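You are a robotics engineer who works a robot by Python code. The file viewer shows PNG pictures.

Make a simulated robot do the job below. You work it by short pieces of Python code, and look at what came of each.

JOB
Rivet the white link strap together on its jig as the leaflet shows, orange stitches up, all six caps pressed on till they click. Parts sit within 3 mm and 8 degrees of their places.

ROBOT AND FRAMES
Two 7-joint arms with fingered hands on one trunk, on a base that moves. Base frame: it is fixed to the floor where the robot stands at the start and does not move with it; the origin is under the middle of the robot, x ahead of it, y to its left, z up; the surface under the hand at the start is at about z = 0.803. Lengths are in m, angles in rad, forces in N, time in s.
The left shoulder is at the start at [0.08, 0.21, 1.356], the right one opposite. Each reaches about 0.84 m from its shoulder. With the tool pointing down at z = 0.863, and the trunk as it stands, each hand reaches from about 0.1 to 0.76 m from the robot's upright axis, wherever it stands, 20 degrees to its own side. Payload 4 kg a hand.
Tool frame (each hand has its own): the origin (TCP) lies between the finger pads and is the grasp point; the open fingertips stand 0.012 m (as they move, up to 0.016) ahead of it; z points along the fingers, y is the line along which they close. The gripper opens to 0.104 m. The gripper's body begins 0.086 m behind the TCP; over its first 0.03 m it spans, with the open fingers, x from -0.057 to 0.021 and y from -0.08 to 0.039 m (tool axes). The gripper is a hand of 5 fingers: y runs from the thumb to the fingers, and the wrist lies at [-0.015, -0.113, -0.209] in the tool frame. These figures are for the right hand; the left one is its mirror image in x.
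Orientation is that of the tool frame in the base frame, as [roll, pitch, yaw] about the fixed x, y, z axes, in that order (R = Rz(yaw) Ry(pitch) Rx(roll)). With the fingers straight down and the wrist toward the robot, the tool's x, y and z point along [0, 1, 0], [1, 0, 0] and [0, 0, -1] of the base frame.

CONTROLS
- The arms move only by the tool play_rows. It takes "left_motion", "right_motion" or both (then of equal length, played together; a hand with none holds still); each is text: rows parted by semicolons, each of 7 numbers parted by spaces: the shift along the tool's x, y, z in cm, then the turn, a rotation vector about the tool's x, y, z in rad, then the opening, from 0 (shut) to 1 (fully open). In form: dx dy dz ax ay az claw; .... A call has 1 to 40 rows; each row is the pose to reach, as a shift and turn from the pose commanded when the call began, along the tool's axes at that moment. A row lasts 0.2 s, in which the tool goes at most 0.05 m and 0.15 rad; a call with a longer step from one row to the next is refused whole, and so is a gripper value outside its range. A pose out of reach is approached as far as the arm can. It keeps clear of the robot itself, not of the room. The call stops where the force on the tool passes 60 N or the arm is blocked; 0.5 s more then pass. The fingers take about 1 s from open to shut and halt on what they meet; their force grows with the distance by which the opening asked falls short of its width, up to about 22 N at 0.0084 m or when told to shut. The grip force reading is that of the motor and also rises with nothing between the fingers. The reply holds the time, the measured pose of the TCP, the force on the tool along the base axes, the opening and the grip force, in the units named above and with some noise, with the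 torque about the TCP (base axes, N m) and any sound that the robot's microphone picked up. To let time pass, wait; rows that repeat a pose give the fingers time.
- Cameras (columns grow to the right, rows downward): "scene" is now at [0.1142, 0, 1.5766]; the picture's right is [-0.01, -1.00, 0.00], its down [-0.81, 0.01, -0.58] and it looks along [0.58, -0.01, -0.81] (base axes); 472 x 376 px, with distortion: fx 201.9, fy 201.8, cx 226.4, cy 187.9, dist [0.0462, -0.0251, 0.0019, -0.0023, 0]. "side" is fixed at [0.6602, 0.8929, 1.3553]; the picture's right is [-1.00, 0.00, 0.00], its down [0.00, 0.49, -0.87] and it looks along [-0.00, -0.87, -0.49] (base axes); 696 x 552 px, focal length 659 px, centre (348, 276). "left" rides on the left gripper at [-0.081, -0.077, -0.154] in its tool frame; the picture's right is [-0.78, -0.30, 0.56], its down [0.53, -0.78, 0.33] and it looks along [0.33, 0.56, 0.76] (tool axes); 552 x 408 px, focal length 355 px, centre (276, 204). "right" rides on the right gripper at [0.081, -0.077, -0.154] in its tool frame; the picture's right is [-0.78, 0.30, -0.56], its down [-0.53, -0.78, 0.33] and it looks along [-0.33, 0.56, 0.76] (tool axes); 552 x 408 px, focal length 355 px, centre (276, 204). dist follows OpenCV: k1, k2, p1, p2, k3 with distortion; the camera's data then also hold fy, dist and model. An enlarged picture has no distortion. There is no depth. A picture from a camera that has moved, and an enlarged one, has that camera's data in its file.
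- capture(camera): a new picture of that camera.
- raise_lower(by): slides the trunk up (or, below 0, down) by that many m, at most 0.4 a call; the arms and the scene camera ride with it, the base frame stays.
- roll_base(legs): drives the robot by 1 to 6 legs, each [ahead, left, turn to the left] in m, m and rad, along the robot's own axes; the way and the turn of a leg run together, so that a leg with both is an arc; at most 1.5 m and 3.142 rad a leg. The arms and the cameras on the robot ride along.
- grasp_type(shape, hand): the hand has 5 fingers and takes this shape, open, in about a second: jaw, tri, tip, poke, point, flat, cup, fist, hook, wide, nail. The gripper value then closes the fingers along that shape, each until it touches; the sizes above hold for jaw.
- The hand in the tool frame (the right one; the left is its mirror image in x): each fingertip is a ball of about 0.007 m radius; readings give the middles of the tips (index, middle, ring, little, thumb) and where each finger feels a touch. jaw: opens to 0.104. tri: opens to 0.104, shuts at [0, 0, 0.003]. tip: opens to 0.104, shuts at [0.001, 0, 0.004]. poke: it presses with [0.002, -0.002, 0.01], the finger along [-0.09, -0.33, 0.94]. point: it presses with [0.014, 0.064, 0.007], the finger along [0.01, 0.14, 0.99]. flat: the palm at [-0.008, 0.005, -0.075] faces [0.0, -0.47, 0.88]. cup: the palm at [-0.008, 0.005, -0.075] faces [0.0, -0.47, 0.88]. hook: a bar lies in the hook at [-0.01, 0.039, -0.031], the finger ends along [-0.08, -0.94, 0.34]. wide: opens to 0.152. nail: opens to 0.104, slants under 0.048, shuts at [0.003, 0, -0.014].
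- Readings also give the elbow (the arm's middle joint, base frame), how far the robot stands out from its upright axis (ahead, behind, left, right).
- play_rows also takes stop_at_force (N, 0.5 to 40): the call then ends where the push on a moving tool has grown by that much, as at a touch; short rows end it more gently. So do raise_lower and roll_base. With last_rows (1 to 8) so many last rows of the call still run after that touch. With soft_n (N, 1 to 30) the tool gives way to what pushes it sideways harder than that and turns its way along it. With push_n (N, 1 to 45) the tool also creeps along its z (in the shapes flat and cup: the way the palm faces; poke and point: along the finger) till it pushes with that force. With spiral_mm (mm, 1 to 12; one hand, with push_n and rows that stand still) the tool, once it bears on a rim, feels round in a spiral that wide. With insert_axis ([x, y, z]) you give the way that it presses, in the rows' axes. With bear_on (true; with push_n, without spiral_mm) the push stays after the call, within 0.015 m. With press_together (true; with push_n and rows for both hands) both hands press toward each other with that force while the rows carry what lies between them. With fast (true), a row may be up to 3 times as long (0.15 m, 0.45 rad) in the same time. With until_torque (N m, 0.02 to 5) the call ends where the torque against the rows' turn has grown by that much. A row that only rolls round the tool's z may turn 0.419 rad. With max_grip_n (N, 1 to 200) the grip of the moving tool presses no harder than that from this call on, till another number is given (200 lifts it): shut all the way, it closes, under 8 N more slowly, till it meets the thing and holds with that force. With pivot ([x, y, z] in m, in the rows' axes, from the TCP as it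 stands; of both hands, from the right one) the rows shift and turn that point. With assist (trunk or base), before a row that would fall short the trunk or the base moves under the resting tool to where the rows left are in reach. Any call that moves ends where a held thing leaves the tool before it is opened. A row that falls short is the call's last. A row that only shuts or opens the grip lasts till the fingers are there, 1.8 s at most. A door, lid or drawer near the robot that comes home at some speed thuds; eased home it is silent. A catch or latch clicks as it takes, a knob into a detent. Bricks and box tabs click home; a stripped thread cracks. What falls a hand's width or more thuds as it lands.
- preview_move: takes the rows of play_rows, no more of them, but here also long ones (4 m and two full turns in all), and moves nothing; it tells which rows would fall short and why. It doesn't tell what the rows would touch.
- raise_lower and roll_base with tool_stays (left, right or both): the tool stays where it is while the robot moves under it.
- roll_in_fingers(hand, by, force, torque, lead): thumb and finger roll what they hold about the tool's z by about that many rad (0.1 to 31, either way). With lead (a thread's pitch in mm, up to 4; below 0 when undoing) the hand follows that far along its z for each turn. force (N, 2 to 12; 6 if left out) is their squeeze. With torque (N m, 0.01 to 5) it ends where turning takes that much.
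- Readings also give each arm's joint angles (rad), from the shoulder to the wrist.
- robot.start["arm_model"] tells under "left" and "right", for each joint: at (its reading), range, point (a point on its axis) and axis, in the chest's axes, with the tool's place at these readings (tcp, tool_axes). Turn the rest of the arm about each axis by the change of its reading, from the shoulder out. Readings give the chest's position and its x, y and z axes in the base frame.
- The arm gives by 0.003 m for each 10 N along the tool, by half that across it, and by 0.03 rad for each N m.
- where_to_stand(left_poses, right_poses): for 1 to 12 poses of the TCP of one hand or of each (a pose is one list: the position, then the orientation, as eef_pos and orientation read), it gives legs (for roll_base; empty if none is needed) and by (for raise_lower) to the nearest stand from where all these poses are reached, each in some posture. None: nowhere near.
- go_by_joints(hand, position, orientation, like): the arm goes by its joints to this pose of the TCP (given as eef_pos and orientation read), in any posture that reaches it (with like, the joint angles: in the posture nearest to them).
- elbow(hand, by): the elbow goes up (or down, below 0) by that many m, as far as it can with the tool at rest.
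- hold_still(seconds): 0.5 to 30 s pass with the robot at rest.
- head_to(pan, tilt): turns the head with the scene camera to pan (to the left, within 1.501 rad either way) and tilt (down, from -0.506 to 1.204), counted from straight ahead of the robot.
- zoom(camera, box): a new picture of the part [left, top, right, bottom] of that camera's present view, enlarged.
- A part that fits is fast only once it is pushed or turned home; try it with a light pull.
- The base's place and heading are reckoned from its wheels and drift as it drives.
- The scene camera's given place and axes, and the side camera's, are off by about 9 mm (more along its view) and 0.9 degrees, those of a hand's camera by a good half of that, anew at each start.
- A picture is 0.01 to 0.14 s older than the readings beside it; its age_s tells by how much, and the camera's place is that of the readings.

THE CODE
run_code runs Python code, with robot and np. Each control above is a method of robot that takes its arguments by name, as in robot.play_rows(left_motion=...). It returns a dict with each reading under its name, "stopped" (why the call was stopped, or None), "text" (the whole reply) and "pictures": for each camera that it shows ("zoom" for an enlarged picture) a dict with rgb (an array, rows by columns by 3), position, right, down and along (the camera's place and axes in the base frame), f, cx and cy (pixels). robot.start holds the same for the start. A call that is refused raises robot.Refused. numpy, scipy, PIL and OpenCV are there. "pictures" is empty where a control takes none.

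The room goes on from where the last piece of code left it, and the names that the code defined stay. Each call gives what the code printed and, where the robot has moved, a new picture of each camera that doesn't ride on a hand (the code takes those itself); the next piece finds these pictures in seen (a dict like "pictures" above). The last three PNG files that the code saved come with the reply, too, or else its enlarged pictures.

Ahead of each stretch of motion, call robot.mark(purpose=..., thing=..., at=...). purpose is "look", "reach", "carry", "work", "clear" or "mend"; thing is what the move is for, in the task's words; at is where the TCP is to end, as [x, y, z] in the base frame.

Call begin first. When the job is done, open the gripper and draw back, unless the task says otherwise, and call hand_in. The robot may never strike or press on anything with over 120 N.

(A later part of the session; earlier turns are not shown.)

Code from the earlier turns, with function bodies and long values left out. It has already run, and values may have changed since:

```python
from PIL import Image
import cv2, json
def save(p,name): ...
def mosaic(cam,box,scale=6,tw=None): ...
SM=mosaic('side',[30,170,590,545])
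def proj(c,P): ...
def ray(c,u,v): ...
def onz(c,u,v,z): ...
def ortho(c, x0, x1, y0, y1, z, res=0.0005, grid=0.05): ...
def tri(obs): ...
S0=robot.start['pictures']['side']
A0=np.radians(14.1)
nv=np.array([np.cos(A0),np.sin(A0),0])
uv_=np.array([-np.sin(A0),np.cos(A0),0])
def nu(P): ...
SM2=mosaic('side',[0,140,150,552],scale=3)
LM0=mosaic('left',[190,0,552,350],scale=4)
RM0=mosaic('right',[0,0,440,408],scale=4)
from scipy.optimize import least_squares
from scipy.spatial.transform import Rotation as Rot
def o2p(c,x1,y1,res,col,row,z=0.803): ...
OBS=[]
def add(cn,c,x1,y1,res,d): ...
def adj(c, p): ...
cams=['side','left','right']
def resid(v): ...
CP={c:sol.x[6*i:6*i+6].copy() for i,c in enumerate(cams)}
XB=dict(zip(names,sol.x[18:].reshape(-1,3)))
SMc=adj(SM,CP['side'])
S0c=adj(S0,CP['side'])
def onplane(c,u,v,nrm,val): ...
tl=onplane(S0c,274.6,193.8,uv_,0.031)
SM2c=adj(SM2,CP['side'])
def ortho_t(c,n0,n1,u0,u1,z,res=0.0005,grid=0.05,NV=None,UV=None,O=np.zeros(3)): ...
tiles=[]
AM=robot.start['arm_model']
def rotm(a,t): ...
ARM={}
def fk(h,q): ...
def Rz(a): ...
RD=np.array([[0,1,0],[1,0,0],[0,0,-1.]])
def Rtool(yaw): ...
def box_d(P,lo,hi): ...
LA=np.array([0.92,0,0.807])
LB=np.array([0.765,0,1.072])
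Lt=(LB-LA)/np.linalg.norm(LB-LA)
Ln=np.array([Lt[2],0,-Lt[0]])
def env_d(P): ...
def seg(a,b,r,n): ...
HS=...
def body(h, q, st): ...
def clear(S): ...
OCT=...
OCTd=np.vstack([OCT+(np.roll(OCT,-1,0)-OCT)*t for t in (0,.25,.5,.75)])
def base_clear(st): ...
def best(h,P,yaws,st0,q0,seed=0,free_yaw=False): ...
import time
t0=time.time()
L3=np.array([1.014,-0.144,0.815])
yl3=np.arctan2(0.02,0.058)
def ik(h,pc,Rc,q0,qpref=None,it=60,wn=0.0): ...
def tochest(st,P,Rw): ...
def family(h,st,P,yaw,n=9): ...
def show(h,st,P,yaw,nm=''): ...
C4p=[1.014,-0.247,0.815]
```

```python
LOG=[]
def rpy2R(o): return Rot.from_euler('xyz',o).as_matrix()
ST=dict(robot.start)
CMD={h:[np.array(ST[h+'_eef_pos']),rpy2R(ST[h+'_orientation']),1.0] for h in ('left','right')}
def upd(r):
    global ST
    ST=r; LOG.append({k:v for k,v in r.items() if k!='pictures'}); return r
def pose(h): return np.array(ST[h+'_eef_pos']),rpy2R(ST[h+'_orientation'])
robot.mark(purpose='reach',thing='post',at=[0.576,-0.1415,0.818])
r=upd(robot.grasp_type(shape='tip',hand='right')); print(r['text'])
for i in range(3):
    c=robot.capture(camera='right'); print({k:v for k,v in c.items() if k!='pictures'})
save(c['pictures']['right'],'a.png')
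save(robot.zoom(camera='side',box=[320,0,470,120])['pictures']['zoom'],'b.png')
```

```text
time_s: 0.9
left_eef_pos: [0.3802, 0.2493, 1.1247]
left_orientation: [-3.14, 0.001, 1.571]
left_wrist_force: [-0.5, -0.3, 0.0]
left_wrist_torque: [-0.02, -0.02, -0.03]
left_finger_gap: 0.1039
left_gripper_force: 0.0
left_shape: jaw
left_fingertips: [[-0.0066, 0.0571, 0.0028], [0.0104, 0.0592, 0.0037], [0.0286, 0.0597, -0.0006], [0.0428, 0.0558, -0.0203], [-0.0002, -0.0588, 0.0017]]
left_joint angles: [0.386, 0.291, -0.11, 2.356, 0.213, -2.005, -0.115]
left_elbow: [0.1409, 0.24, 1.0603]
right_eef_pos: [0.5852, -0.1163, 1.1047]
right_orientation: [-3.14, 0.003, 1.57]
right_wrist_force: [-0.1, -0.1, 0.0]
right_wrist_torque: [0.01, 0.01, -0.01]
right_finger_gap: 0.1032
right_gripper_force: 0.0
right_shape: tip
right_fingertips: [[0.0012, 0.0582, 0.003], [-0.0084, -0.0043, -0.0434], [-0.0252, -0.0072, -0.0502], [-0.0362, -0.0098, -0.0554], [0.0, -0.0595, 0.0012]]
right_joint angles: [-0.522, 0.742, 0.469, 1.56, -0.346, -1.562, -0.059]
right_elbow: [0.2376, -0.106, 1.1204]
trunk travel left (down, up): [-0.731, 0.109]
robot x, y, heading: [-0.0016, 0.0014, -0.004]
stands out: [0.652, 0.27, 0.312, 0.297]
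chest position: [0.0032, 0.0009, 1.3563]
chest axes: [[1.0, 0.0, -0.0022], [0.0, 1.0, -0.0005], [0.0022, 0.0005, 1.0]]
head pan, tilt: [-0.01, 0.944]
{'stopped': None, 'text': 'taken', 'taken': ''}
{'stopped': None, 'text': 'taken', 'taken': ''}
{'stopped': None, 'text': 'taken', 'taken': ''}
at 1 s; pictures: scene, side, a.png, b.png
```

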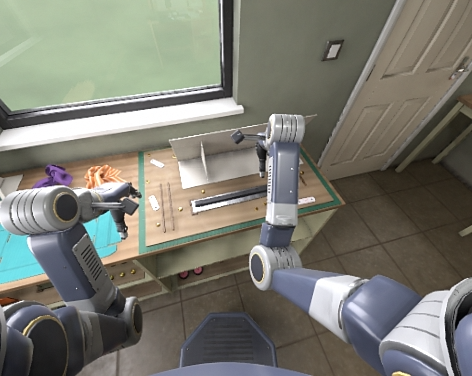

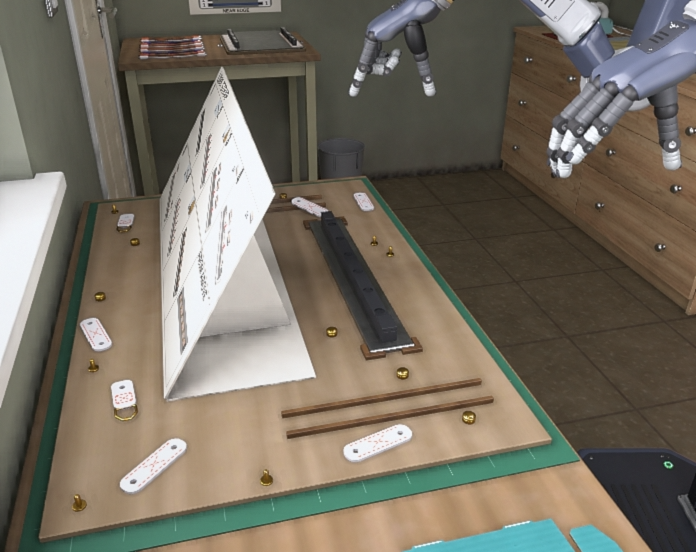

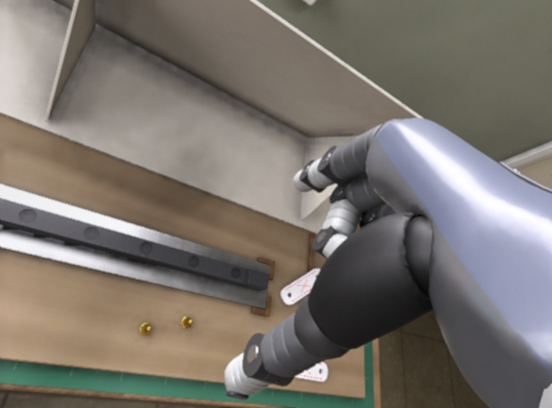

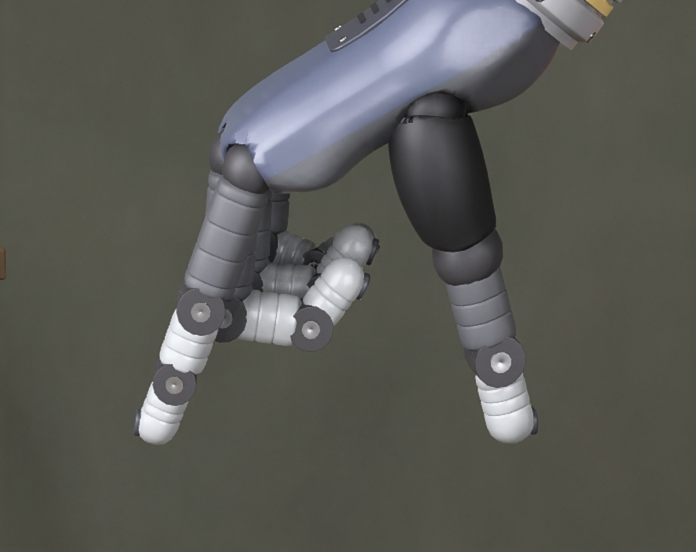

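```python
from scipy.interpolate import CubicSpline, PchipInterpolator
from scipy.spatial.transform import Slerp
TF=dict(a=A0,o=np.zeros(3))     # bench frame -> odometry frame
def W(p): return Rz(TF['a'])@np.asarray(p,float)+TF['o']
def Wi(P): return Rz(-TF['a'])@(np.asarray(P,float)-TF['o'])
def RW(yaw): return Rz(TF['a'])@Rtool(yaw)
def rowtxt(h,poses):
    p0,R0,_=CMD[h]; out=[]
    for p,R,g in poses:
        d=R0.T@(p-p0)*100; a=Rot.from_matrix(R0.T@R).as_rotvec()
        out.append(' '.join('%.4f'%x for x in (*d,*a,min(1,max(0,g)))))
    return '; '.join(out)
def path(h,wps,vmax=0.04,wmax=0.12,n=None,ease=True):
    # wps: list of (p,R,g); None keeps the value before
    P=[CMD[h][0]];Rs=[CMD[h][1]];G=[CMD[h][2]]
    for p,R,g in wps:
        P.append(P[-1] if p is None else np.asarray(p,float)); Rs.append(Rs[-1] if R is None else R); G.append(G[-1] if g is None else g)
    P=np.array(P); RR=Rot.from_matrix(np.array(Rs))
    L=[max(np.linalg.norm(P[i+1]-P[i])/vmax,(RR[i].inv()*RR[i+1]).magnitude()/wmax,0.3) for i in range(len(P)-1)]
    s=np.r_[0,np.cumsum(L)]; fp=PchipInterpolator(s,P); fr=Slerp(s,RR)
    N=n or max(1,int(np.ceil(s[-1]*(1.3 if ease else 1))))
    while True:
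        t=np.arange(N+1)/N
        if ease: t=0.45*t+0.55*(t-np.sin(2*np.pi*t)/(2*np.pi)*0.9)
        t=np.clip(t*s[-1],0,s[-1]); pp=fp(t); rr=fr(t)
        if np.linalg.norm(np.diff(pp,axis=0),axis=1).max()<0.049 and (rr[:-1].inv()*rr[1:]).magnitude().max()<0.145: break
        N+=1
    return [(pp[i],rr[i].as_matrix(),float(np.interp(t[i],s,G))) for i in range(1,N+1)]
def brief(h):
    p,R=pose(h); Rb=Rz(-TF['a'])@R@RD.T
    print(h,'t',ST['time_s'],'bench',np.round(Wi(p),4),'rot',np.round(Rot.from_matrix(Rb).as_rotvec(),3),'err',np.round((p-CMD[h][0])*1000,1),'gap',ST[h+'_finger_gap'],'gf',ST[h+'_gripper_force'],'F',ST[h+'_wrist_force'],'stop',ST['stopped'])
    print('   q',ST[h+'_joint angles'],'tips',ST[h+'_fingertips'][0],ST[h+'_fingertips'][4],'chest z',ST['chest position'][2])
    known=('time_s','left_','right_','trunk','robot x','stands out','chest','head pan')
    ex=[l for l in ST['text'].split('\n') if not l.startswith(known) or 'touch' in l or 'feel' in l]
    if ex: print('   ',ex)
def sync(h,g=None):
    p,R=pose(h); CMD[h]=[p,R,CMD[h][2] if g is None else g]
def play(h,poses,quiet=False,**kw):
    r=upd(robot.play_rows(**{h+'_motion':rowtxt(h,poses)},**kw))
    if r['stopped'] or 'push_n' in kw: sync(h,poses[-1][2])
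    else: CMD[h]=[poses[-1][0].copy(),poses[-1][1].copy(),poses[-1][2]]
    if not quiet: brief(h)
    return r
def go(h,wps,vmax=0.04,wmax=0.12,n=None,ease=True,**kw): return play(h,path(h,wps,vmax,wmax,n,ease),**kw)
def preview(h,wps,**k): print(robot.preview_move(**{h+'_motion':rowtxt(h,path(h,wps,**k))})['text'])
robot.mark(purpose='reach',thing='post',at=[0.576,-0.1415,0.818])
go('right',[(W([0.5245,-0.278,0.86]),RW(0),0.24)])
print(ST['text'])
c=robot.capture(camera='right')['pictures']['right']; save(c,'a.png')
```

```text
right t 3.6 bench [ 0.5234 -0.2789  0.8592] rot [ 0.    -0.003  0.   ] err [-0.8 -1.2 -0.8] gap 0.0237 gf 0.1 F [-0.3, 0.3, -0.1] stop None
   q [-0.4, 0.391, 0.508, 1.155, 0.051, -0.888, -0.398] tips [-0.0007, 0.0186, 0.0032] [-0.0004, -0.0211, 0.003] chest z 1.3563
    ["right joints allow a turn about the tool's z of: [1.92, -1.396]"]
time_s: 3.6
left_eef_pos: [0.3803, 0.2496, 1.1242]
left_orientation: [-3.14, 0.001, 1.571]
left_wrist_force: [-0.4, -0.2, -0.4]
left_wrist_torque: [-0.02, 0.0, 0.0]
left_finger_gap: 0.1039
left_gripper_force: 0.1
left_shape: jaw
left_fingertips: [[-0.0066, 0.0571, 0.0028], [0.0104, 0.0592, 0.0037], [0.0286, 0.0597, -0.0006], [0.0428, 0.0558, -0.0203], [-0.0002, -0.0588, 0.0017]]
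left_joint angles: [0.387, 0.288, -0.11, 2.354, 0.213, -2.004, -0.117]
left_elbow: [0.1409, 0.24, 1.0603]
right_eef_pos: [0.5756, -0.143, 0.8592]
right_orientation: [3.139, 0.0, 1.817]
right_wrist_force: [-0.3, 0.3, -0.1]
right_wrist_torque: [0.04, 0.0, -0.03]
right_finger_gap: 0.0237
right_gripper_force: 0.1
right_shape: tip
right_fingertips: [[-0.0007, 0.0186, 0.0032], [-0.0093, -0.0031, -0.0463], [-0.0255, -0.0069, -0.0549], [-0.0371, -0.0078, -0.0623], [-0.0004, -0.0211, 0.003]]
right_joint angles: [-0.4, 0.391, 0.508, 1.155, 0.051, -0.888, -0.398]
right_elbow: [0.1687, -0.1638, 1.072]
right joints allow a turn about the tool's z of: [1.92, -1.396]
trunk travel left (down, up): [-0.731, 0.109]
robot x, y, heading: [-0.0016, 0.0014, -0.004]
stands out: [0.621, 0.27, 0.312, 0.294]
chest position: [0.0031, 0.0006, 1.3563]
chest axes: [[1.0, 0.0, -0.0021], [0.0, 1.0, -0.0003], [0.0021, 0.0003, 1.0]]
head pan, tilt: [-0.01, 0.944]
at 4 s; pictures: scene, side, a.png
```

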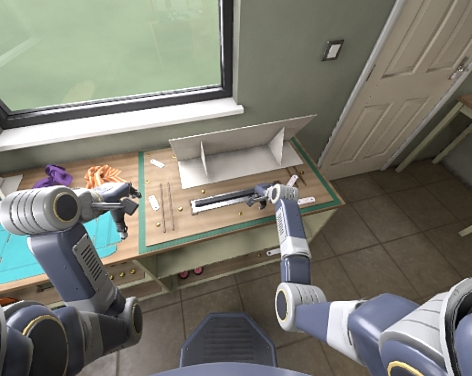

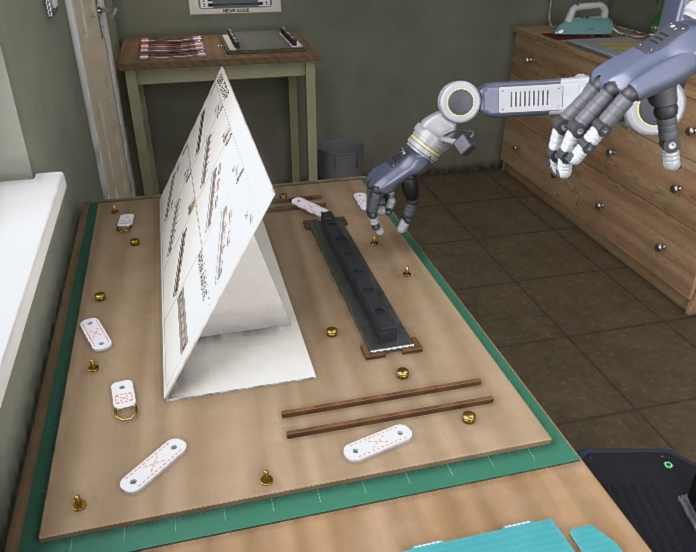

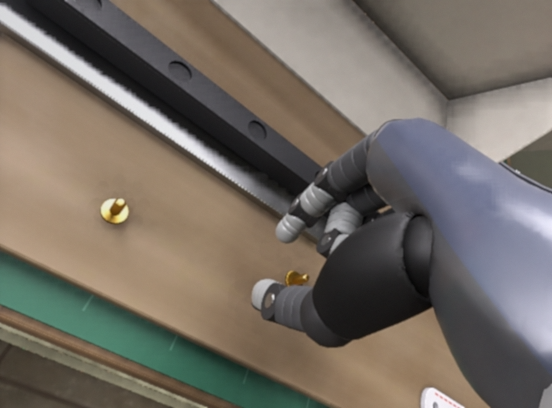

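```python
S1=robot.capture(camera='side')['pictures']['side']
d=np.abs(cv2.GaussianBlur(S1['rgb'].astype(float),(0,0),1)-cv2.GaussianBlur(S0['rgb'].astype(float),(0,0),1)).max(-1)
Image.fromarray(np.clip(d*4,0,255).astype(np.uint8)).save('c.png')
RM1=mosaic('right',[0,0,400,408],scale=5)
RM1c=adj(RM1,CP['right'])
Image.fromarray(ortho_t(RM1c,0.44,0.66,-0.38,-0.1,0.806,0.0002,grid=0.02)).save('a.png')
Z1=robot.zoom(camera='side',box=[340,190,456,282])['pictures']['zoom']; save(Z1,'b.png')
```

```text
at 4 s; pictures: c.png, a.png, b.png
```

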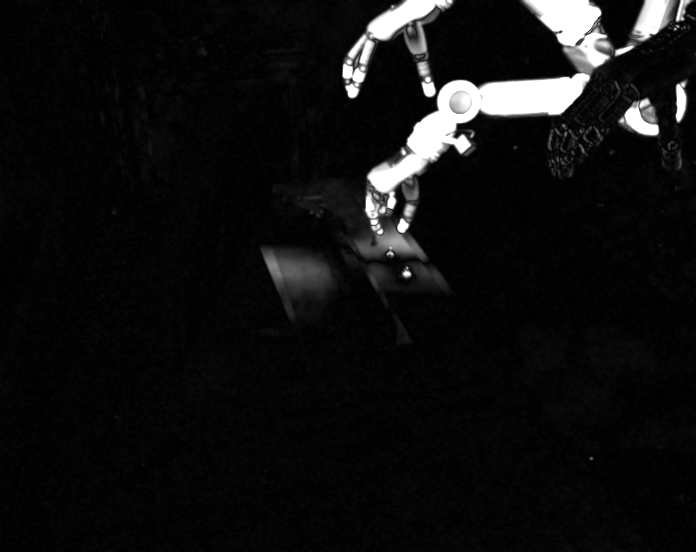

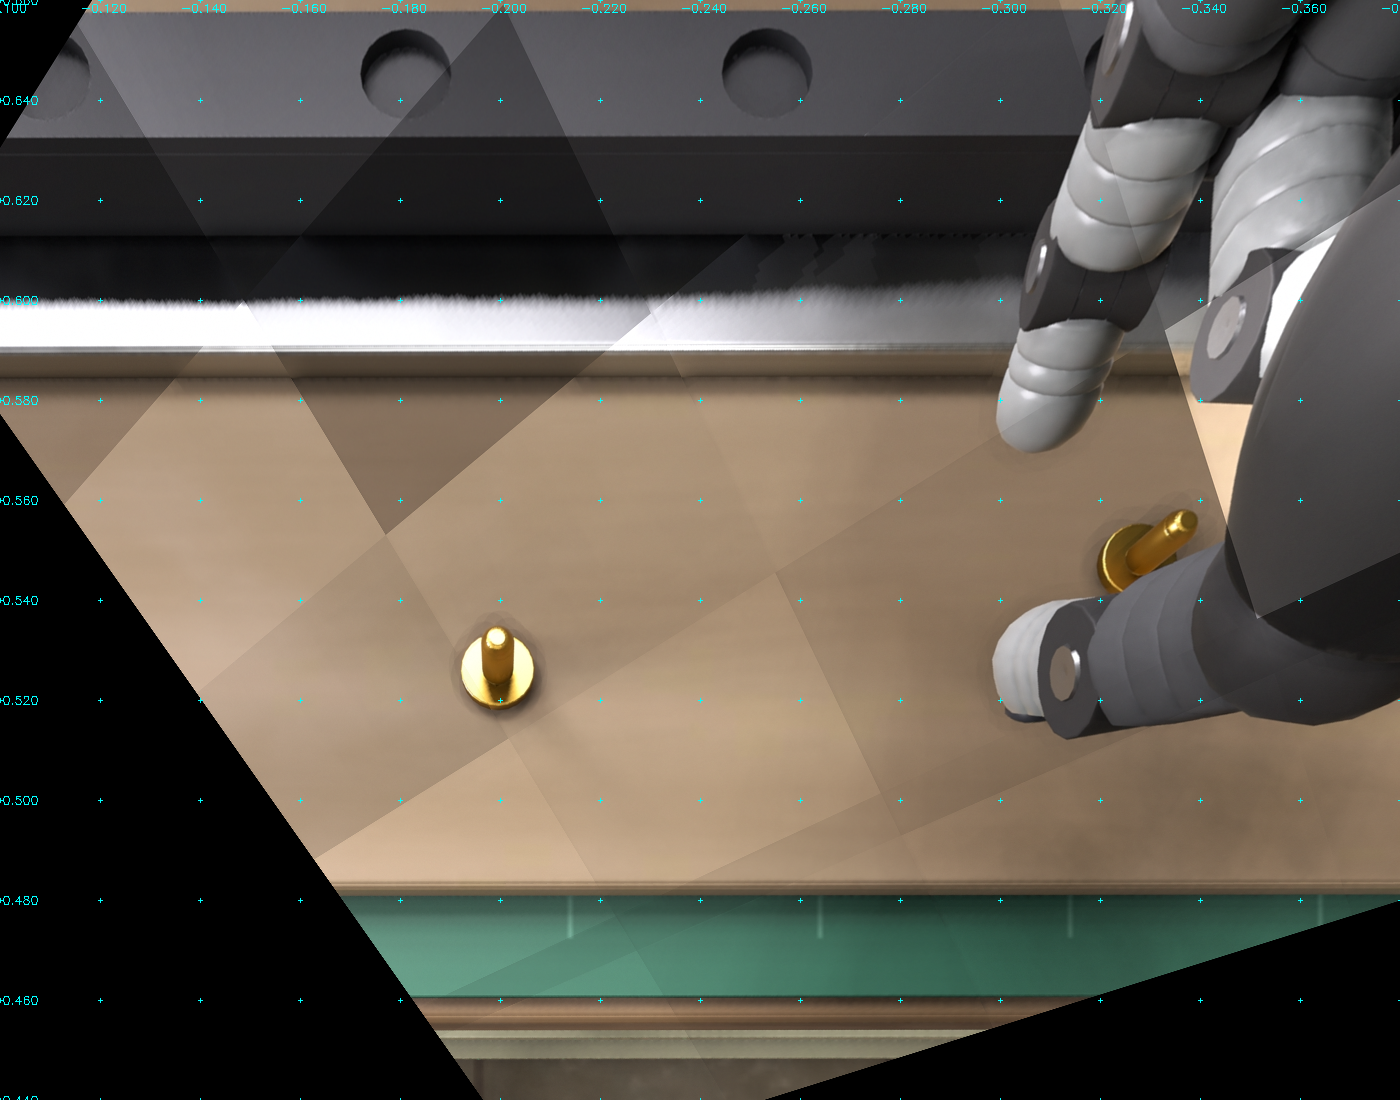

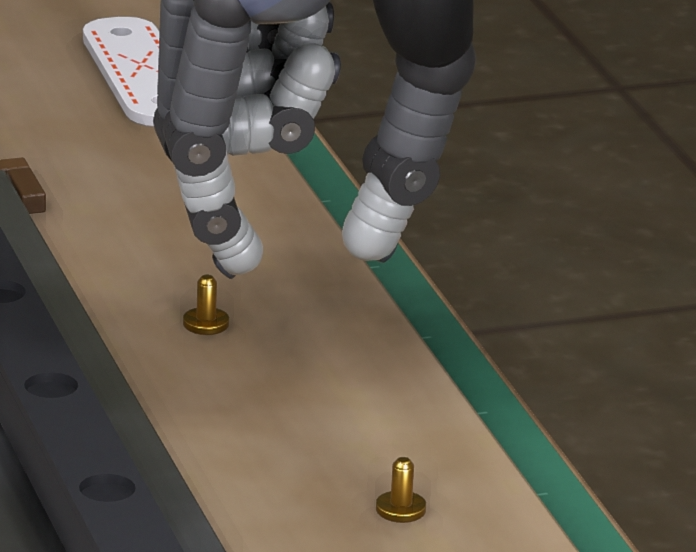

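```python
SIZE={'side':(696,552),'left':(552,408),'right':(552,408),'scene':(472,376)}
def cap(cam,n=1):
    cs=[robot.capture(camera=cam)['pictures'][cam] for i in range(n)]
    c=dict(cs[-1])
    for k in ('position','right','down','along'): c[k]=np.mean([x[k] for x in cs],0)
    return c
for i in range(4):
    c=cap('right'); print(c['position'],c['along'])
def zoomat(cam,P,mag=6,base=None):
    base=base or cap(cam); u,v=proj(adj(base,CP[cam]),P); Wd,H=SIZE[cam]; w,h=Wd/mag,H/mag
    x=float(np.clip(u-w/2,0,Wd-w)); y=float(np.clip(v-h/2,0,H-h))
    z=robot.zoom(camera=cam,box=[x,y,x+w,y+h])['pictures']['zoom']; z=dict(z); z['cam']=cam
    return z
def patch(c,P,half,res):
    m=int(half/res); k=np.arange(-m,m+1)*res
    N,U=np.meshgrid(-k,-k,indexing='ij'); B=Rz(TF['a'])
    Q=P+N[...,None]*B[:,0]+U[...,None]*B[:,1]
    uv=proj(c,Q).astype(np.float32)
    return cv2.remap(c['rgb'],uv[...,0]-0.5,uv[...,1]-0.5,cv2.INTER_CUBIC),m
def fitcircle(c,P,r,search=0.003,rr=0.06,arc=None,res=0.00005,sig=2.5,pol=0):
    P=np.asarray(P,float); im,m=patch(c,P,r*1.25+search+0.001,res)
    g=cv2.GaussianBlur(np.log(im.astype(np.float32)+12),(0,0),sig)
    gx=cv2.Sobel(g,cv2.CV_32F,1,0)/8; gy=cv2.Sobel(g,cv2.CV_32F,0,1)/8
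    th=np.radians(np.arange(0,360,4.) if arc is None else np.arange(arc[0],arc[1],3.))  # 0 = +n (up), 90 = +u (left)
    dx,dy=-np.sin(th),-np.cos(th)
    def score(cx,cy,R):
        X=(cx[:,None]+R[:,None]*dx).astype(np.float32); Y=(cy[:,None]+R[:,None]*dy).astype(np.float32)
        a=cv2.remap(gx,X,Y,cv2.INTER_LINEAR); b=cv2.remap(gy,X,Y,cv2.INTER_LINEAR)
        rad=a*dx[None,:,None]+b*dy[None,:,None]; tan=np.abs(-a*dy[None,:,None]+b*dx[None,:,None])
        rad=np.abs(rad) if pol==0 else np.maximum(rad*pol,0)
        return np.sqrt(np.maximum(rad-tan,0).mean(-1)).mean(1)
    s=search/res; R0=r/res; bx,by,bR=m,m,R0
    for step,span,rs in ((3,s,np.arange(-rr*R0,rr*R0+.01,3) if rr else [0]),(0.5,3,np.arange(-3,3.1,0.5) if rr else [0])):
        k=np.arange(-span,span+.01,step); CX,CY=[a.ravel() for a in np.meshgrid(bx+k,by+k)]; bs=-1; R1=bR
        for dr in rs:
            sc=score(CX,CY,np.full(len(CX),R1+dr)); i=sc.argmax()
            if sc[i]>bs: bs,bx,by,bR=sc[i],CX[i],CY[i],R1+dr
    B=Rz(TF['a']); Q=P+B[:,0]*(m-by)*res+B[:,1]*(m-bx)*res
    v=im.astype(float); v=np.clip(v*220/max(np.percentile(v,98),1),0,255).astype(np.uint8).copy()
    for a,b in list(zip(dx,dy))[::2]: cv2.circle(v,(int(round(bx+bR*a)),int(round(by+bR*b))),1,(255,0,0),-1)
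    cv2.drawMarker(v,(int(bx),int(by)),(255,0,0),cv2.MARKER_CROSS,12,1); cv2.drawMarker(v,(m,m),(0,255,255),cv2.MARKER_TILTED_CROSS,8,1)
    return dict(P=Q,r=bR*res,px=proj(c,Q),s=float(bs),im=v)
def sheet(ims,name,w=4,size=360):
    ims=[cv2.resize(i,(size,int(size*i.shape[0]/i.shape[1])),interpolation=cv2.INTER_AREA) for i in ims]
    H=max(i.shape[0] for i in ims); ims=[np.pad(i,((0,H-i.shape[0]),(0,0),(0,0))) for i in ims]
    w=min(w,len(ims))
    while len(ims)%w: ims.append(np.zeros_like(ims[0]))
    Image.fromarray(np.vstack([np.hstack(ims[i:i+w]) for i in range(0,len(ims),w)])).save(name)
KB={f'k{i}':W([0.6097,-0.0637-0.0609*(i-1),0.833]) for i in range(1,7)}
FO=[]  # precise observations: name, camera name, view id, camera dict, pixel
ims=[]
def meas(name,cam,vid,c,P,r,**k):
    f=fitcircle(adj(c,CP[cam]),P,r,**k); cc={kk:vv for kk,vv in c.items() if kk!='rgb'}
    FO.append((name,cam,vid,cc,f['px'])); ims.append(f['im']); print(name,cam,vid,np.round(Wi(f['P']),4),'r %.2f s %.3f'%(f['r']*1000,f['s'])); return f
for i in range(1,7): meas(f'k{i}','side','s0',SM,KB[f'k{i}'],0.0078,search=0.002)
for i in range(1,4): meas(f'k{i}','left','l0',LM0,KB[f'k{i}'],0.0075,search=0.002)
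for i in range(2,7): meas(f'k{i}','right','r0',RM0,KB[f'k{i}'],0.0075,search=0.002)
for i in (3,4): meas(f'k{i}','right','r1',RM1,KB[f'k{i}']+0.006*nv,0.0076,search=0.004)
meas('P6n','right','r1',RM1,W([0.526,-0.1995,0.806]),0.0072)
meas('P6n','side','s0',Z1,W([0.521,-0.198,0.806]),0.0072,search=0.004)
meas('P5h','side','s0',Z1,W([0.54,-0.325,0.806]),0.0072,search=0.002)
meas('P5h','right','r0',RM0,W([0.54,-0.325,0.806]),0.0072,search=0.002)
sheet(ims,'a.png',5,300)
```

```text
[ 0.4796 -0.0826  1.0151] [ 0.6229 -0.1889 -0.7592]
[ 0.4796 -0.0826  1.0151] [ 0.6229 -0.1889 -0.7592]
[ 0.4796 -0.0826  1.0151] [ 0.6229 -0.1889 -0.7592]
[ 0.4796 -0.0826  1.0151] [ 0.6229 -0.1889 -0.7592]
k1 side s0 [ 0.6093 -0.0637  0.833 ] r 7.58 s 0.136
k2 side s0 [ 0.6093 -0.1246  0.833 ] r 7.58 s 0.131
k3 side s0 [ 0.6093 -0.1855  0.833 ] r 7.58 s 0.115
k4 side s0 [ 0.6093 -0.2464  0.833 ] r 7.58 s 0.111
k5 side s0 [ 0.6092 -0.3073  0.833 ] r 7.56 s 0.119
k6 side s0 [ 0.6093 -0.3683  0.833 ] r 7.58 s 0.116
k1 left l0 [ 0.6094 -0.0637  0.833 ] r 7.55 s 0.192
k2 left l0 [ 0.6094 -0.1245  0.833 ] r 7.58 s 0.196
k3 left l0 [ 0.6094 -0.1853  0.833 ] r 7.55 s 0.195
k2 right r0 [ 0.6093 -0.1243  0.833 ] r 7.58 s 0.178
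k3 right r0 [ 0.6093 -0.1853  0.833 ] r 7.58 s 0.171
k4 right r0 [ 0.6094 -0.2463  0.833 ] r 7.55 s 0.162
k5 right r0 [ 0.6095 -0.3072  0.833 ] r 7.55 s 0.152
k6 right r0 [ 0.6096 -0.3682  0.833 ] r 7.55 s 0.136
k3 right r1 [ 0.6189 -0.1835  0.833 ] r 7.79 s 0.223
k4 right r1 [ 0.6191 -0.2464  0.833 ] r 7.79 s 0.202
P6n right r1 [ 0.5262 -0.1994  0.806 ] r 7.24 s 0.269
P6n side s0 [ 0.519  -0.2021  0.806 ] r 7.07 s 0.177
P5h side s0 [ 0.5397 -0.3264  0.806 ] r 7.14 s 0.168
P5h right r0 [ 0.5402 -0.3257  0.806 ] r 6.82 s 0.159
at 4 s; pictures: a.png
```

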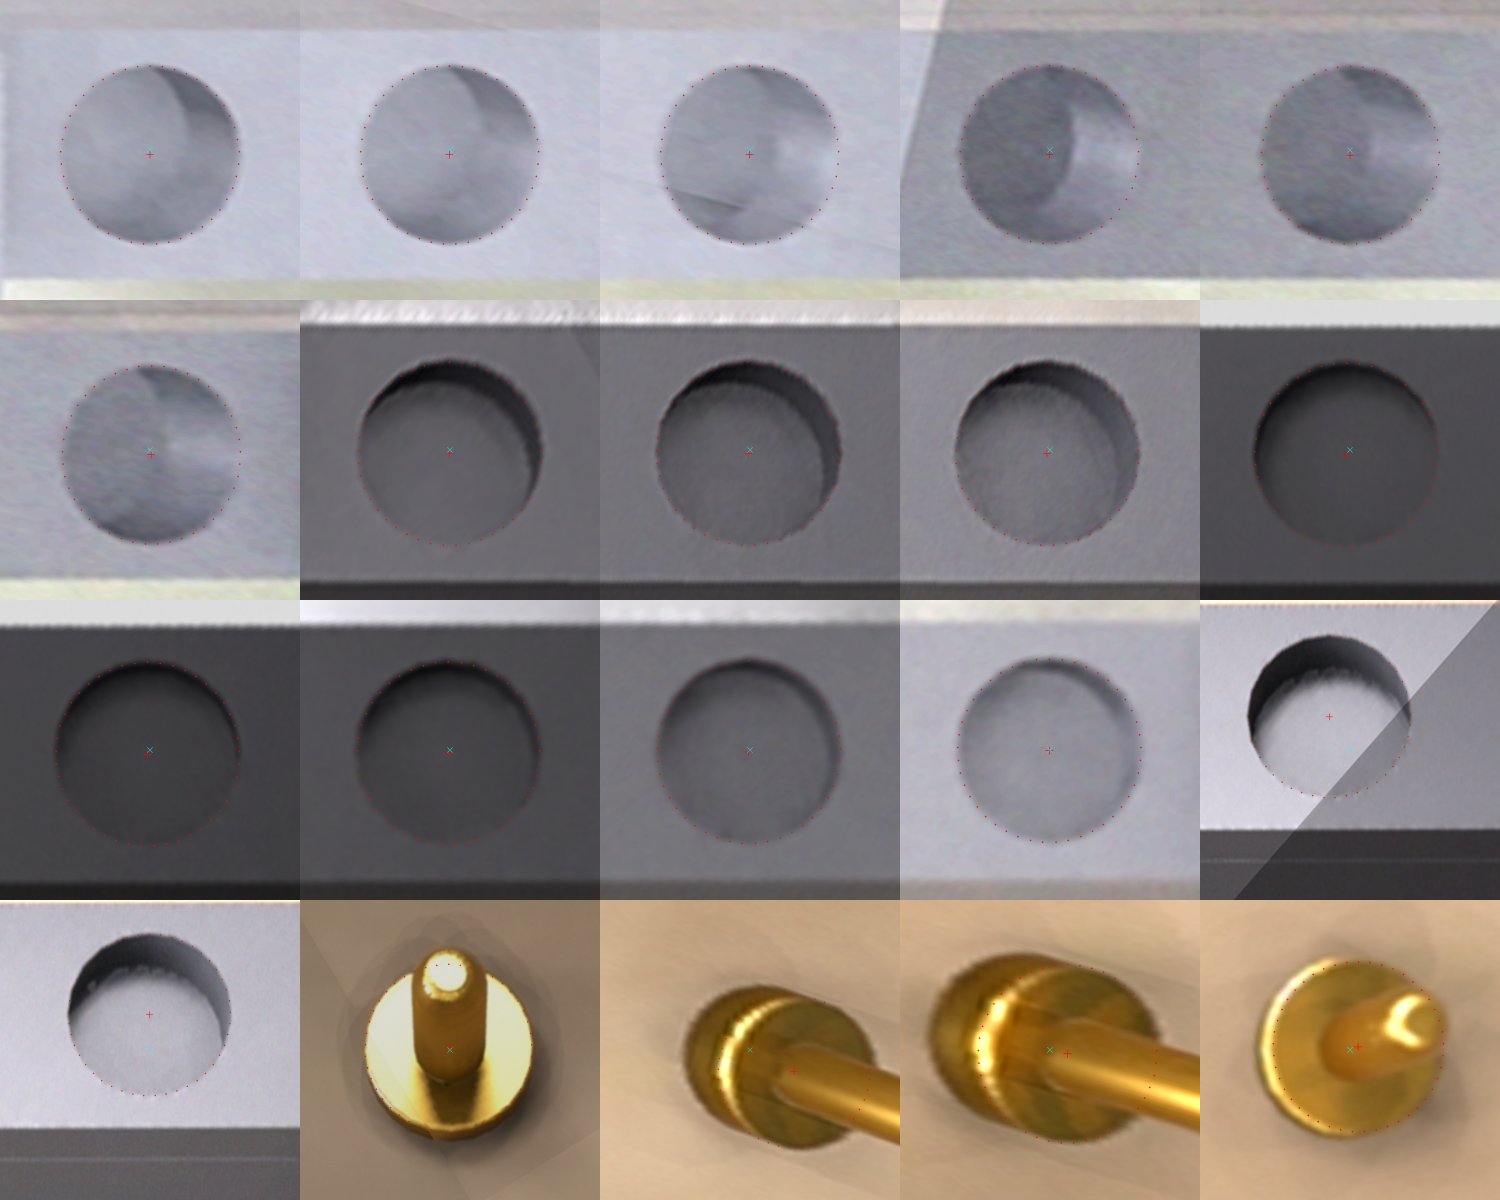

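```python
def virt(c,P,half,res,updir):
    a=P-c['position']; a/=np.linalg.norm(a); d=updir-a*(updir@a); d/=np.linalg.norm(d); r=np.cross(d,a)
    m=int(half/res); k=np.arange(-m,m+1)*res; D,Rr=np.meshgrid(k,k,indexing='ij')
    uv=proj(c,P+D[...,None]*d+Rr[...,None]*r).astype(np.float32)
    return cv2.remap(c['rgb'],uv[...,0]-0.5,uv[...,1]-0.5,cv2.INTER_CUBIC),m,d,r
def fitsphere(c,P,fdir,r,search=0.005,span=85,res=0.00005,rr=0.2):
    im,m,d,rt=virt(c,P,r+search+0.003,res,fdir)
    g=cv2.GaussianBlur(np.log(im.astype(np.float32)+12),(0,0),2.5); gx=cv2.Sobel(g,cv2.CV_32F,1,0)/8; gy=cv2.Sobel(g,cv2.CV_32F,0,1)/8
    th=np.radians(np.arange(-span,span,3.)); dx,dy=np.sin(th),np.cos(th); bx,by,bR=m,m,r/res
    for step,sp,rs in ((3,search/res,np.arange(-rr*bR,rr*bR+.01,3)),(0.5,3,np.arange(-3,3.1,.5))):
        k=np.arange(-sp,sp+.01,step); CX,CY=[a.ravel() for a in np.meshgrid(bx+k,by+k)]; bs=-1; R1=bR
        for dr in rs:
            X=(CX[:,None]+(R1+dr)*dx).astype(np.float32); Y=(CY[:,None]+(R1+dr)*dy).astype(np.float32)
            a=cv2.remap(gx,X,Y,1); b=cv2.remap(gy,X,Y,1)
            sc=np.sqrt(np.maximum(np.abs(a*dx[None,:,None]+b*dy[None,:,None])-np.abs(-a*dy[None,:,None]+b*dx[None,:,None]),0).mean(-1)).mean(1); i=sc.argmax()
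            if sc[i]>bs: bs,bx,by,bR=sc[i],CX[i],CY[i],R1+dr
    Q=P+rt*(bx-m)*res+d*(by-m)*res; v=im.copy()
    for t in np.arange(0,6.28,0.1): cv2.circle(v,(int(bx+bR*np.sin(t)),int(by+bR*np.cos(t))),1,(255,0,0),-1)
    cv2.drawMarker(v,(m,m),(0,255,255),cv2.MARKER_TILTED_CROSS,10,1)
    return dict(P=Q,r=bR*res,px=proj(c,Q),im=v)
ims=[]; TO=[]
def tipobs(h,cam,c,st,idx,fdir,r):
    p=np.array(st[h+'_eef_pos']); R=rpy2R(st[h+'_orientation']); P=p+R@np.array(st[h+'_fingertips'][idx])
    f=fitsphere(adj(c,CP[cam]),P,R@np.array(fdir,float),r); ims.append(f['im'])
    TO.append((cam,{k:v for k,v in c.items() if k!='rgb'},P,f['px'],h,idx)); print(h,cam,idx,'off',np.round(R.T@(f['P']-P)*1000,1),'r %.2f'%(f['r']*1000))
tipobs('right','right',RM1,ST,0,[0,-.6,.8],0.0065); tipobs('right','right',RM1,ST,4,[0,.3,.95],0.008)
tipobs('right','side',Z1,ST,0,[0,-.6,.8],0.0065); tipobs('right','side',Z1,ST,4,[0,.3,.95],0.008)
tipobs('right','right',RM0,robot.start,0,[0,.3,.95],0.0065); tipobs('right','right',RM0,robot.start,4,[0,-.1,.95],0.008)
LM1=mosaic('left',[190,130,370,408],scale=5)
tipobs('left','left',LM1,ST,0,[0,.3,.95],0.0065); tipobs('left','left',LM1,ST,4,[0,-.1,.95],0.008)
Z2=mosaic('side',[540,130,696,200])
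tipobs('left','side',Z2,ST,4,[0,-.1,.95],0.008)
sheet(ims,'a.png',5,300)
```

```text
right right 0 off [-1.5  3.1 -2.7] r 6.65
right right 4 off [-2.6  4.1 -2.8] r 7.98
right side 0 off [-2.2  5.7 -0.7] r 7.30
right side 4 off [0.6 2.  2.7] r 8.45
right right 0 off [-2.6  1.6 -2.6] r 6.65
right right 4 off [-2.9  3.4 -1.9] r 6.90
left left 0 off [-1.2 -0.1  0.7] r 6.48
left left 4 off [ 0.2  1.2 -0.2] r 7.05
left side 4 off [ 2.2 -2.1  3. ] r 8.12
at 4 s; pictures: a.png
```

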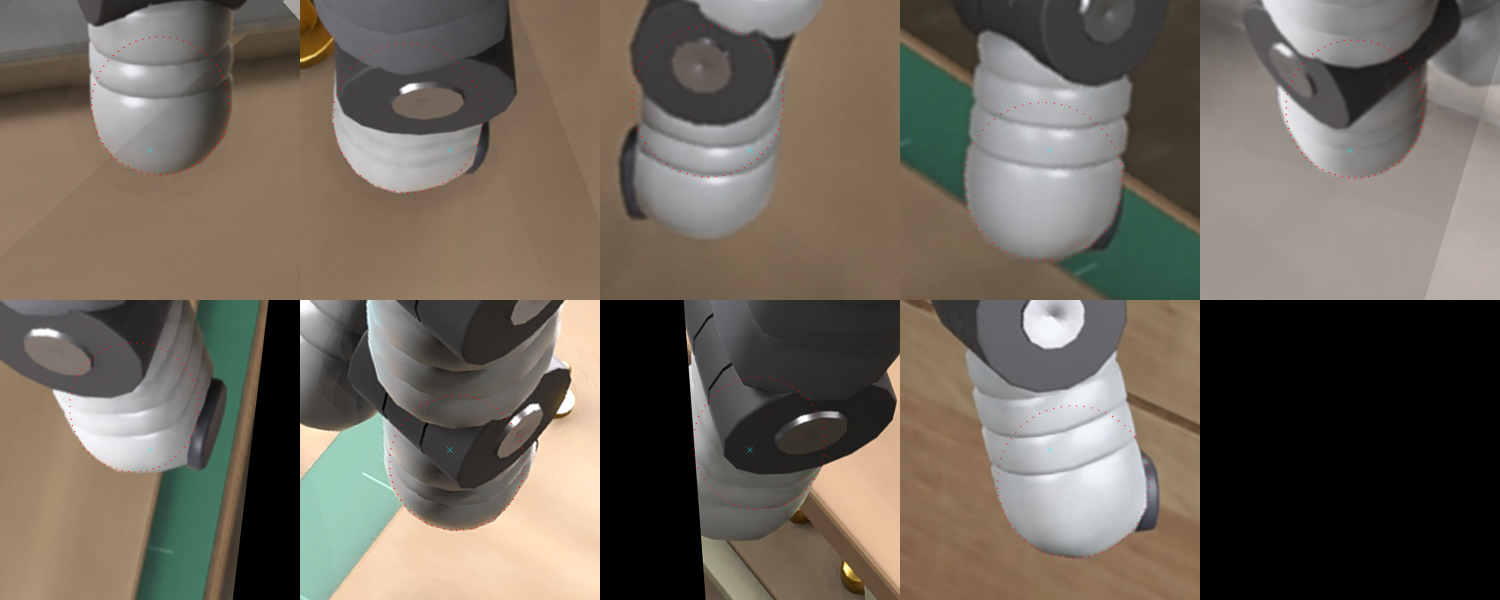

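```python
ims=[]; TO=[]
def tipobs(h,cam,c,st,idx,fdir,guess=(0,0,0),search=0.004,span=75):
    r={0:0.0065,4:0.0077}[idx]
    p=np.array(st[h+'_eef_pos']); R=rpy2R(st[h+'_orientation']); P=p+R@np.array(st[h+'_fingertips'][idx])
    f=fitsphere(adj(c,CP[cam]),P+R@np.array(guess),R@np.array(fdir,float),r,rr=0.02,search=search,span=span); ims.append(f['im'])
    TO.append((cam,{k:v for k,v in c.items() if k!='rgb'},P,f['px'],h,idx)); print(h,cam,idx,'off',np.round(R.T@(f['P']-P)*1000,1),'r %.2f'%(f['r']*1000))
g=(-0.002,0.003,-0.0025)
tipobs('right','right',RM1,ST,0,[0,-.6,.8],g,0.002); tipobs('right','right',RM1,ST,4,[0,.3,.95],g,0.002)
g=(0.0006,0.002,0.003)
tipobs('right','side',Z1,ST,0,[0,-.6,.8],g,0.002); tipobs('right','side',Z1,ST,4,[0,.3,.95],g,0.002)
tipobs('right','right',RM0,robot.start,0,[0,.3,.95],(-0.002,0.002,-0.0025),0.002); tipobs('right','right',RM0,robot.start,4,[0,-.1,.95],(-0.003,0.004,-0.002),0.002)
LM1=mosaic('left',[190,130,400,408],scale=5)
tipobs('left','left',LM1,ST,0,[0,.3,.95],(-0.001,0,0.001),0.002); tipobs('left','left',LM1,ST,4,[0,-.1,.95],(-0.001,-0.001,0.001),0.003)
tipobs('left','side',Z2,ST,4,[0,-.1,.95],(0.002,-0.002,0.003),0.002)
sheet(ims,'a.png',5,300)
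FO=[o for o in FO if o[0].startswith('k')]+[o for o in FO if o[0]=='P6n' and o[1]=='right']
Z1c=adj(Z1,CP['side'])
FO.append(('P6n','side','s0',Z1,np.array([401.3,504.3])))
vid0={'side':'s0','left':'l0','right':'r0'}
COARSE=[(k,cn,vid0[cn],{a:b for a,b in c.items() if a!='rgb'},px) for k,cn,c,px in OBS if not k.startswith('k')]
def BA(extra=None):
    global CP,XB,VP
    obs=[(o,0.0005) for o in COARSE]+[(o,0.00012 if o[0].startswith('k') else 0.0003) for o in FO]
    names=sorted({o[0][0] for o in obs}); vids=sorted({o[0][2] for o in obs if o[0][1]!='side'}); ni={k:i for i,k in enumerate(names)}
    X0=np.array([XB[k] if k in XB else tri([(adj(o[3],CP[o[1]]),*o[4]) for o,_ in obs if o[0]==k])[0] for k in names])
    nv_=len(vids)
    def res(v):
        cp={c:v[6*i:6*i+6] for i,c in enumerate(cams)}; vp={c:v[18+6*i:24+6*i] for i,c in enumerate(vids)}; X=v[18+6*nv_:].reshape(-1,3); r=[]; cache={}
        for (k,cn,vid,c,px),s in obs:
            if vid not in cache: cache[vid]=adj(c,cp[cn]+(vp[vid] if cn!='side' else 0))
            cc=dict(cache[vid]); cc.update(f=c['f'],cx=c['cx'],cy=c['cy']); P=X[ni[k]]
            r+=list((proj(cc,P)-px)/cc['f']*np.linalg.norm(P-cc['position'])/s)
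        for cn,c,P,px,h,idx in TO:
            cc=adj(c,cp[cn]); r+=list((proj(cc,P)-px)/cc['f']*np.linalg.norm(P-cc['position'])/(0.0007 if cn!='side' else 0.001))
        for c in cams:
            s=1 if c=='side' else 0.55
            r+=list(cp[c][:3]/(np.array([0.006,0.006,0.012])*s))+list(cp[c][3:]/(0.01*s))
        for c in vids: r+=list(vp[c][:3]/0.0003)+list(vp[c][3:]/0.001)
        g=lambda k:X[ni[k]]
        r+=[(g(k)[2]-g('bnl')[2])/0.0005 for k in ('bnr','bfl')]
        r+=[(g(f'k{i}')[2]-g('k1')[2])/0.0001 for i in range(2,7)]
        r+=[x/0.00005 for i in range(2,6) for x in (g(f'k{i-1}')+g(f'k{i+1}')-2*g(f'k{i}'))]
        if extra: r+=extra(g)
        return np.array(r)
    sol=least_squares(res,np.r_[np.concatenate([CP[c] for c in cams]),np.zeros(6*nv_),X0.ravel()],loss='soft_l1',x_scale=0.001)
    CP={c:sol.x[6*i:6*i+6].copy() for i,c in enumerate(cams)}; VP={c:sol.x[18+6*i:24+6*i] for i,c in enumerate(vids)}
    XB=dict(zip(names,sol.x[18+6*nv_:].reshape(-1,3)))
    print({c:np.round(CP[c],4) for c in cams},'max',np.abs(sol.fun).max().round(2),'cost',round(sol.cost,1))
    n=2*len(obs); print('tip res',np.round(sol.fun[n:n+2*len(TO)],1)); print({k:np.round(v*1000,1) for k,v in VP.items()})
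    for k in names: print(k,np.round(Wi(XB[k]),4),end='; ')
BA()
```

```text
right right 0 off [-1.6  3.2 -2.4] r 6.59
right right 4 off [-2.4  4.  -3.1] r 7.97
right side 0 off [1.  2.2 4. ] r 6.52
right side 4 off [0.9 1.8 3.4] r 7.82
right right 0 off [-2.6  1.6 -2.4] r 6.59
right right 4 off [-3.9  3.1 -2.3] r 8.00
left left 0 off [-1.2  0.1  1. ] r 6.42
left left 4 off [ 0.7  1.2 -0.1] r 7.40
left side 4 off [ 2.2 -2.5  2.9] r 7.92
{'side': array([ 0.0097, -0.0044,  0.0062, -0.0044, -0.0018, -0.002 ]), 'left': array([-0.0008, -0.0007,  0.0024,  0.0005, -0.0046,  0.0009]), 'right': array([-0.0047,  0.0065, -0.0002,  0.0063,  0.0059, -0.0019])} max 3.22 cost 21.1
tip res [ 1.2  1.4 -0.3  1.7 -0.7 -0.5 -0.7  0.3  0.4 -0.5 -0.8 -0.9 -2.3  0.1
  0.8  2.2 -1.6  0.3]
{'l0': array([ 0. , -0.2,  0.1,  0.4, -0. ,  0.1]), 'r0': array([ 0.1, -0.2, -0.1,  0.7,  0.2,  0. ]), 'r1': array([-0.1,  0.1,  0.1, -0.3, -0.2, -0.2])}
L1a [0.945  0.1612 0.8168]; L1b [0.9019 0.1196 0.817 ]; L2a [0.7044 0.1747 0.8164]; L2b [0.6468 0.1594 0.8164]; L4a [ 0.6048 -0.4657  0.8183]; L5b [ 0.508  -0.5343  0.8156]; P1t [0.9973 0.1784 0.8291]; P5h [ 0.5398 -0.3183  0.8136]; P5t [ 0.5398 -0.3177  0.8284]; P6h [ 0.5243 -0.2714  0.8137]; P6n [ 0.5188 -0.1961  0.8145]; P6t [ 0.524  -0.2713  0.828 ]; bfl [1.032  0.2087 0.8111]; bnl [0.4777 0.2062 0.811 ]; bnr [ 0.4804 -0.6302  0.811 ]; gus [ 0.7311 -0.0956  0.8159]; jfl [0.6377 0.002  0.8199]; jfr [ 0.6392 -0.4262  0.8197]; jnl [0.5753 0.0017 0.8195]; k1 [ 0.6068 -0.0613  0.8403]; k2 [ 0.607  -0.1211  0.8403]; k3 [ 0.6072 -0.1809  0.8403]; k4 [ 0.6074 -0.2407  0.8403]; k5 [ 0.6076 -0.3005  0.8403]; k6 [ 0.6079 -0.3603  0.8403]; lnl [0.7205 0.0322 0.8148];
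at 4 s; pictures: a.png
```

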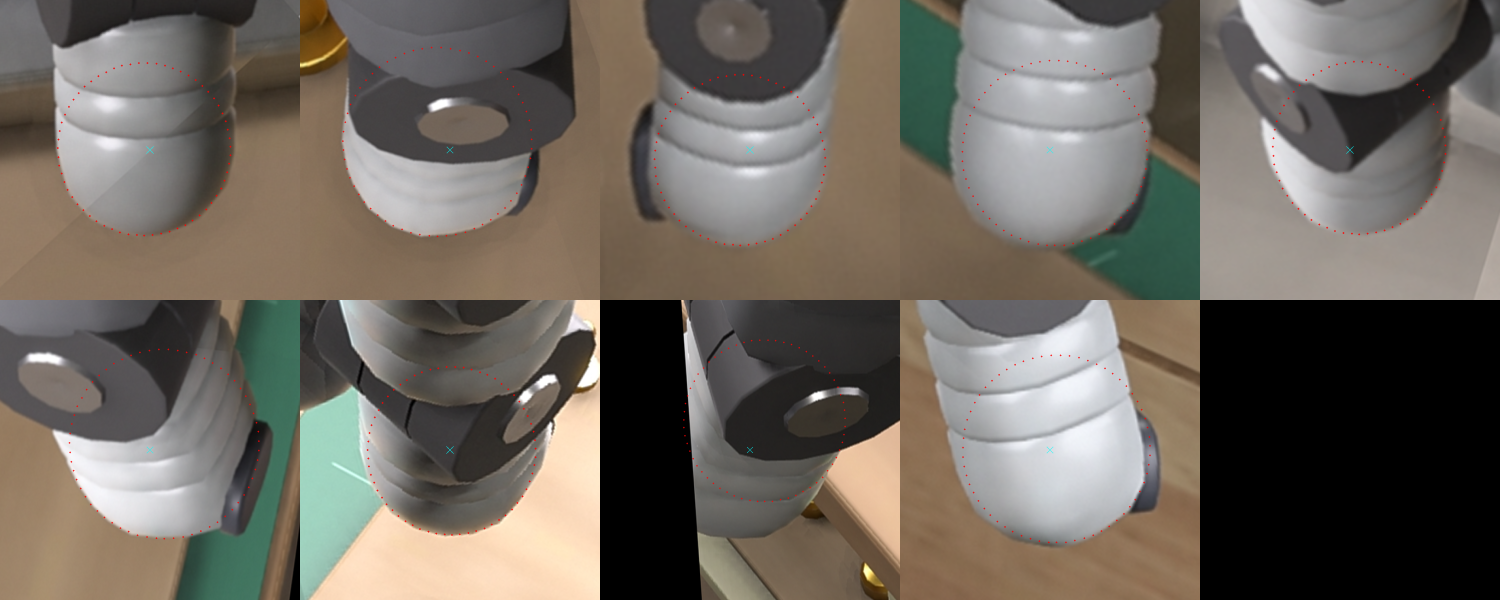

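```python
del TO[7]
import io,contextlib
with contextlib.redirect_stdout(io.StringIO()): BA()
print(np.round(Wi(XB['P5h']),4),np.round(Wi(XB['k4']),4))
p=Wi(XB['P5h'])
robot.mark(purpose='reach',thing='post',at=list(W([p[0],p[1],0.827])))
go('right',[(W([p[0],p[1],0.851]),None,0.2),(W([p[0],p[1],0.8275]),None,0.2)],vmax=0.018)
def look(h,P,mag=5,side=True):
    a=zoomat(h,P,mag); out=[a]
    if side: out.append(zoomat('side',P,8))
    return out
a,b=look('right',W([p[0],p[1],0.821]))
def two(a,b,name='a.png'):
    A,B=a['rgb'] if isinstance(a,dict) else a,b['rgb'] if isinstance(b,dict) else b
    A=cv2.resize(A,(int(A.shape[1]*B.shape[0]/A.shape[0]),B.shape[0]),interpolation=cv2.INTER_CUBIC)
    Image.fromarray(np.hstack([A,B])).save(name)
two(a,b)
```

```text
[ 0.5398 -0.3181  0.8139] [ 0.6077 -0.2407  0.8406]
right t 5.0 bench [ 0.5387 -0.3195  0.8298] rot [ 0.    -0.001  0.   ] err [-0.7 -1.6  2.3] gap 0.0207 gf 0.0 F [-0.4, -0.2, -0.1] stop None
   q [-0.279, 0.487, 0.553, 0.935, 0.094, -0.789, -0.588] tips [-0.0002, 0.0183, 0.0038] [0.0002, -0.0179, 0.0033] chest z 1.3561
    ["right joints allow a turn about the tool's z of: [1.571, -1.047]"]
at 5 s; pictures: scene, side, a.png
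```

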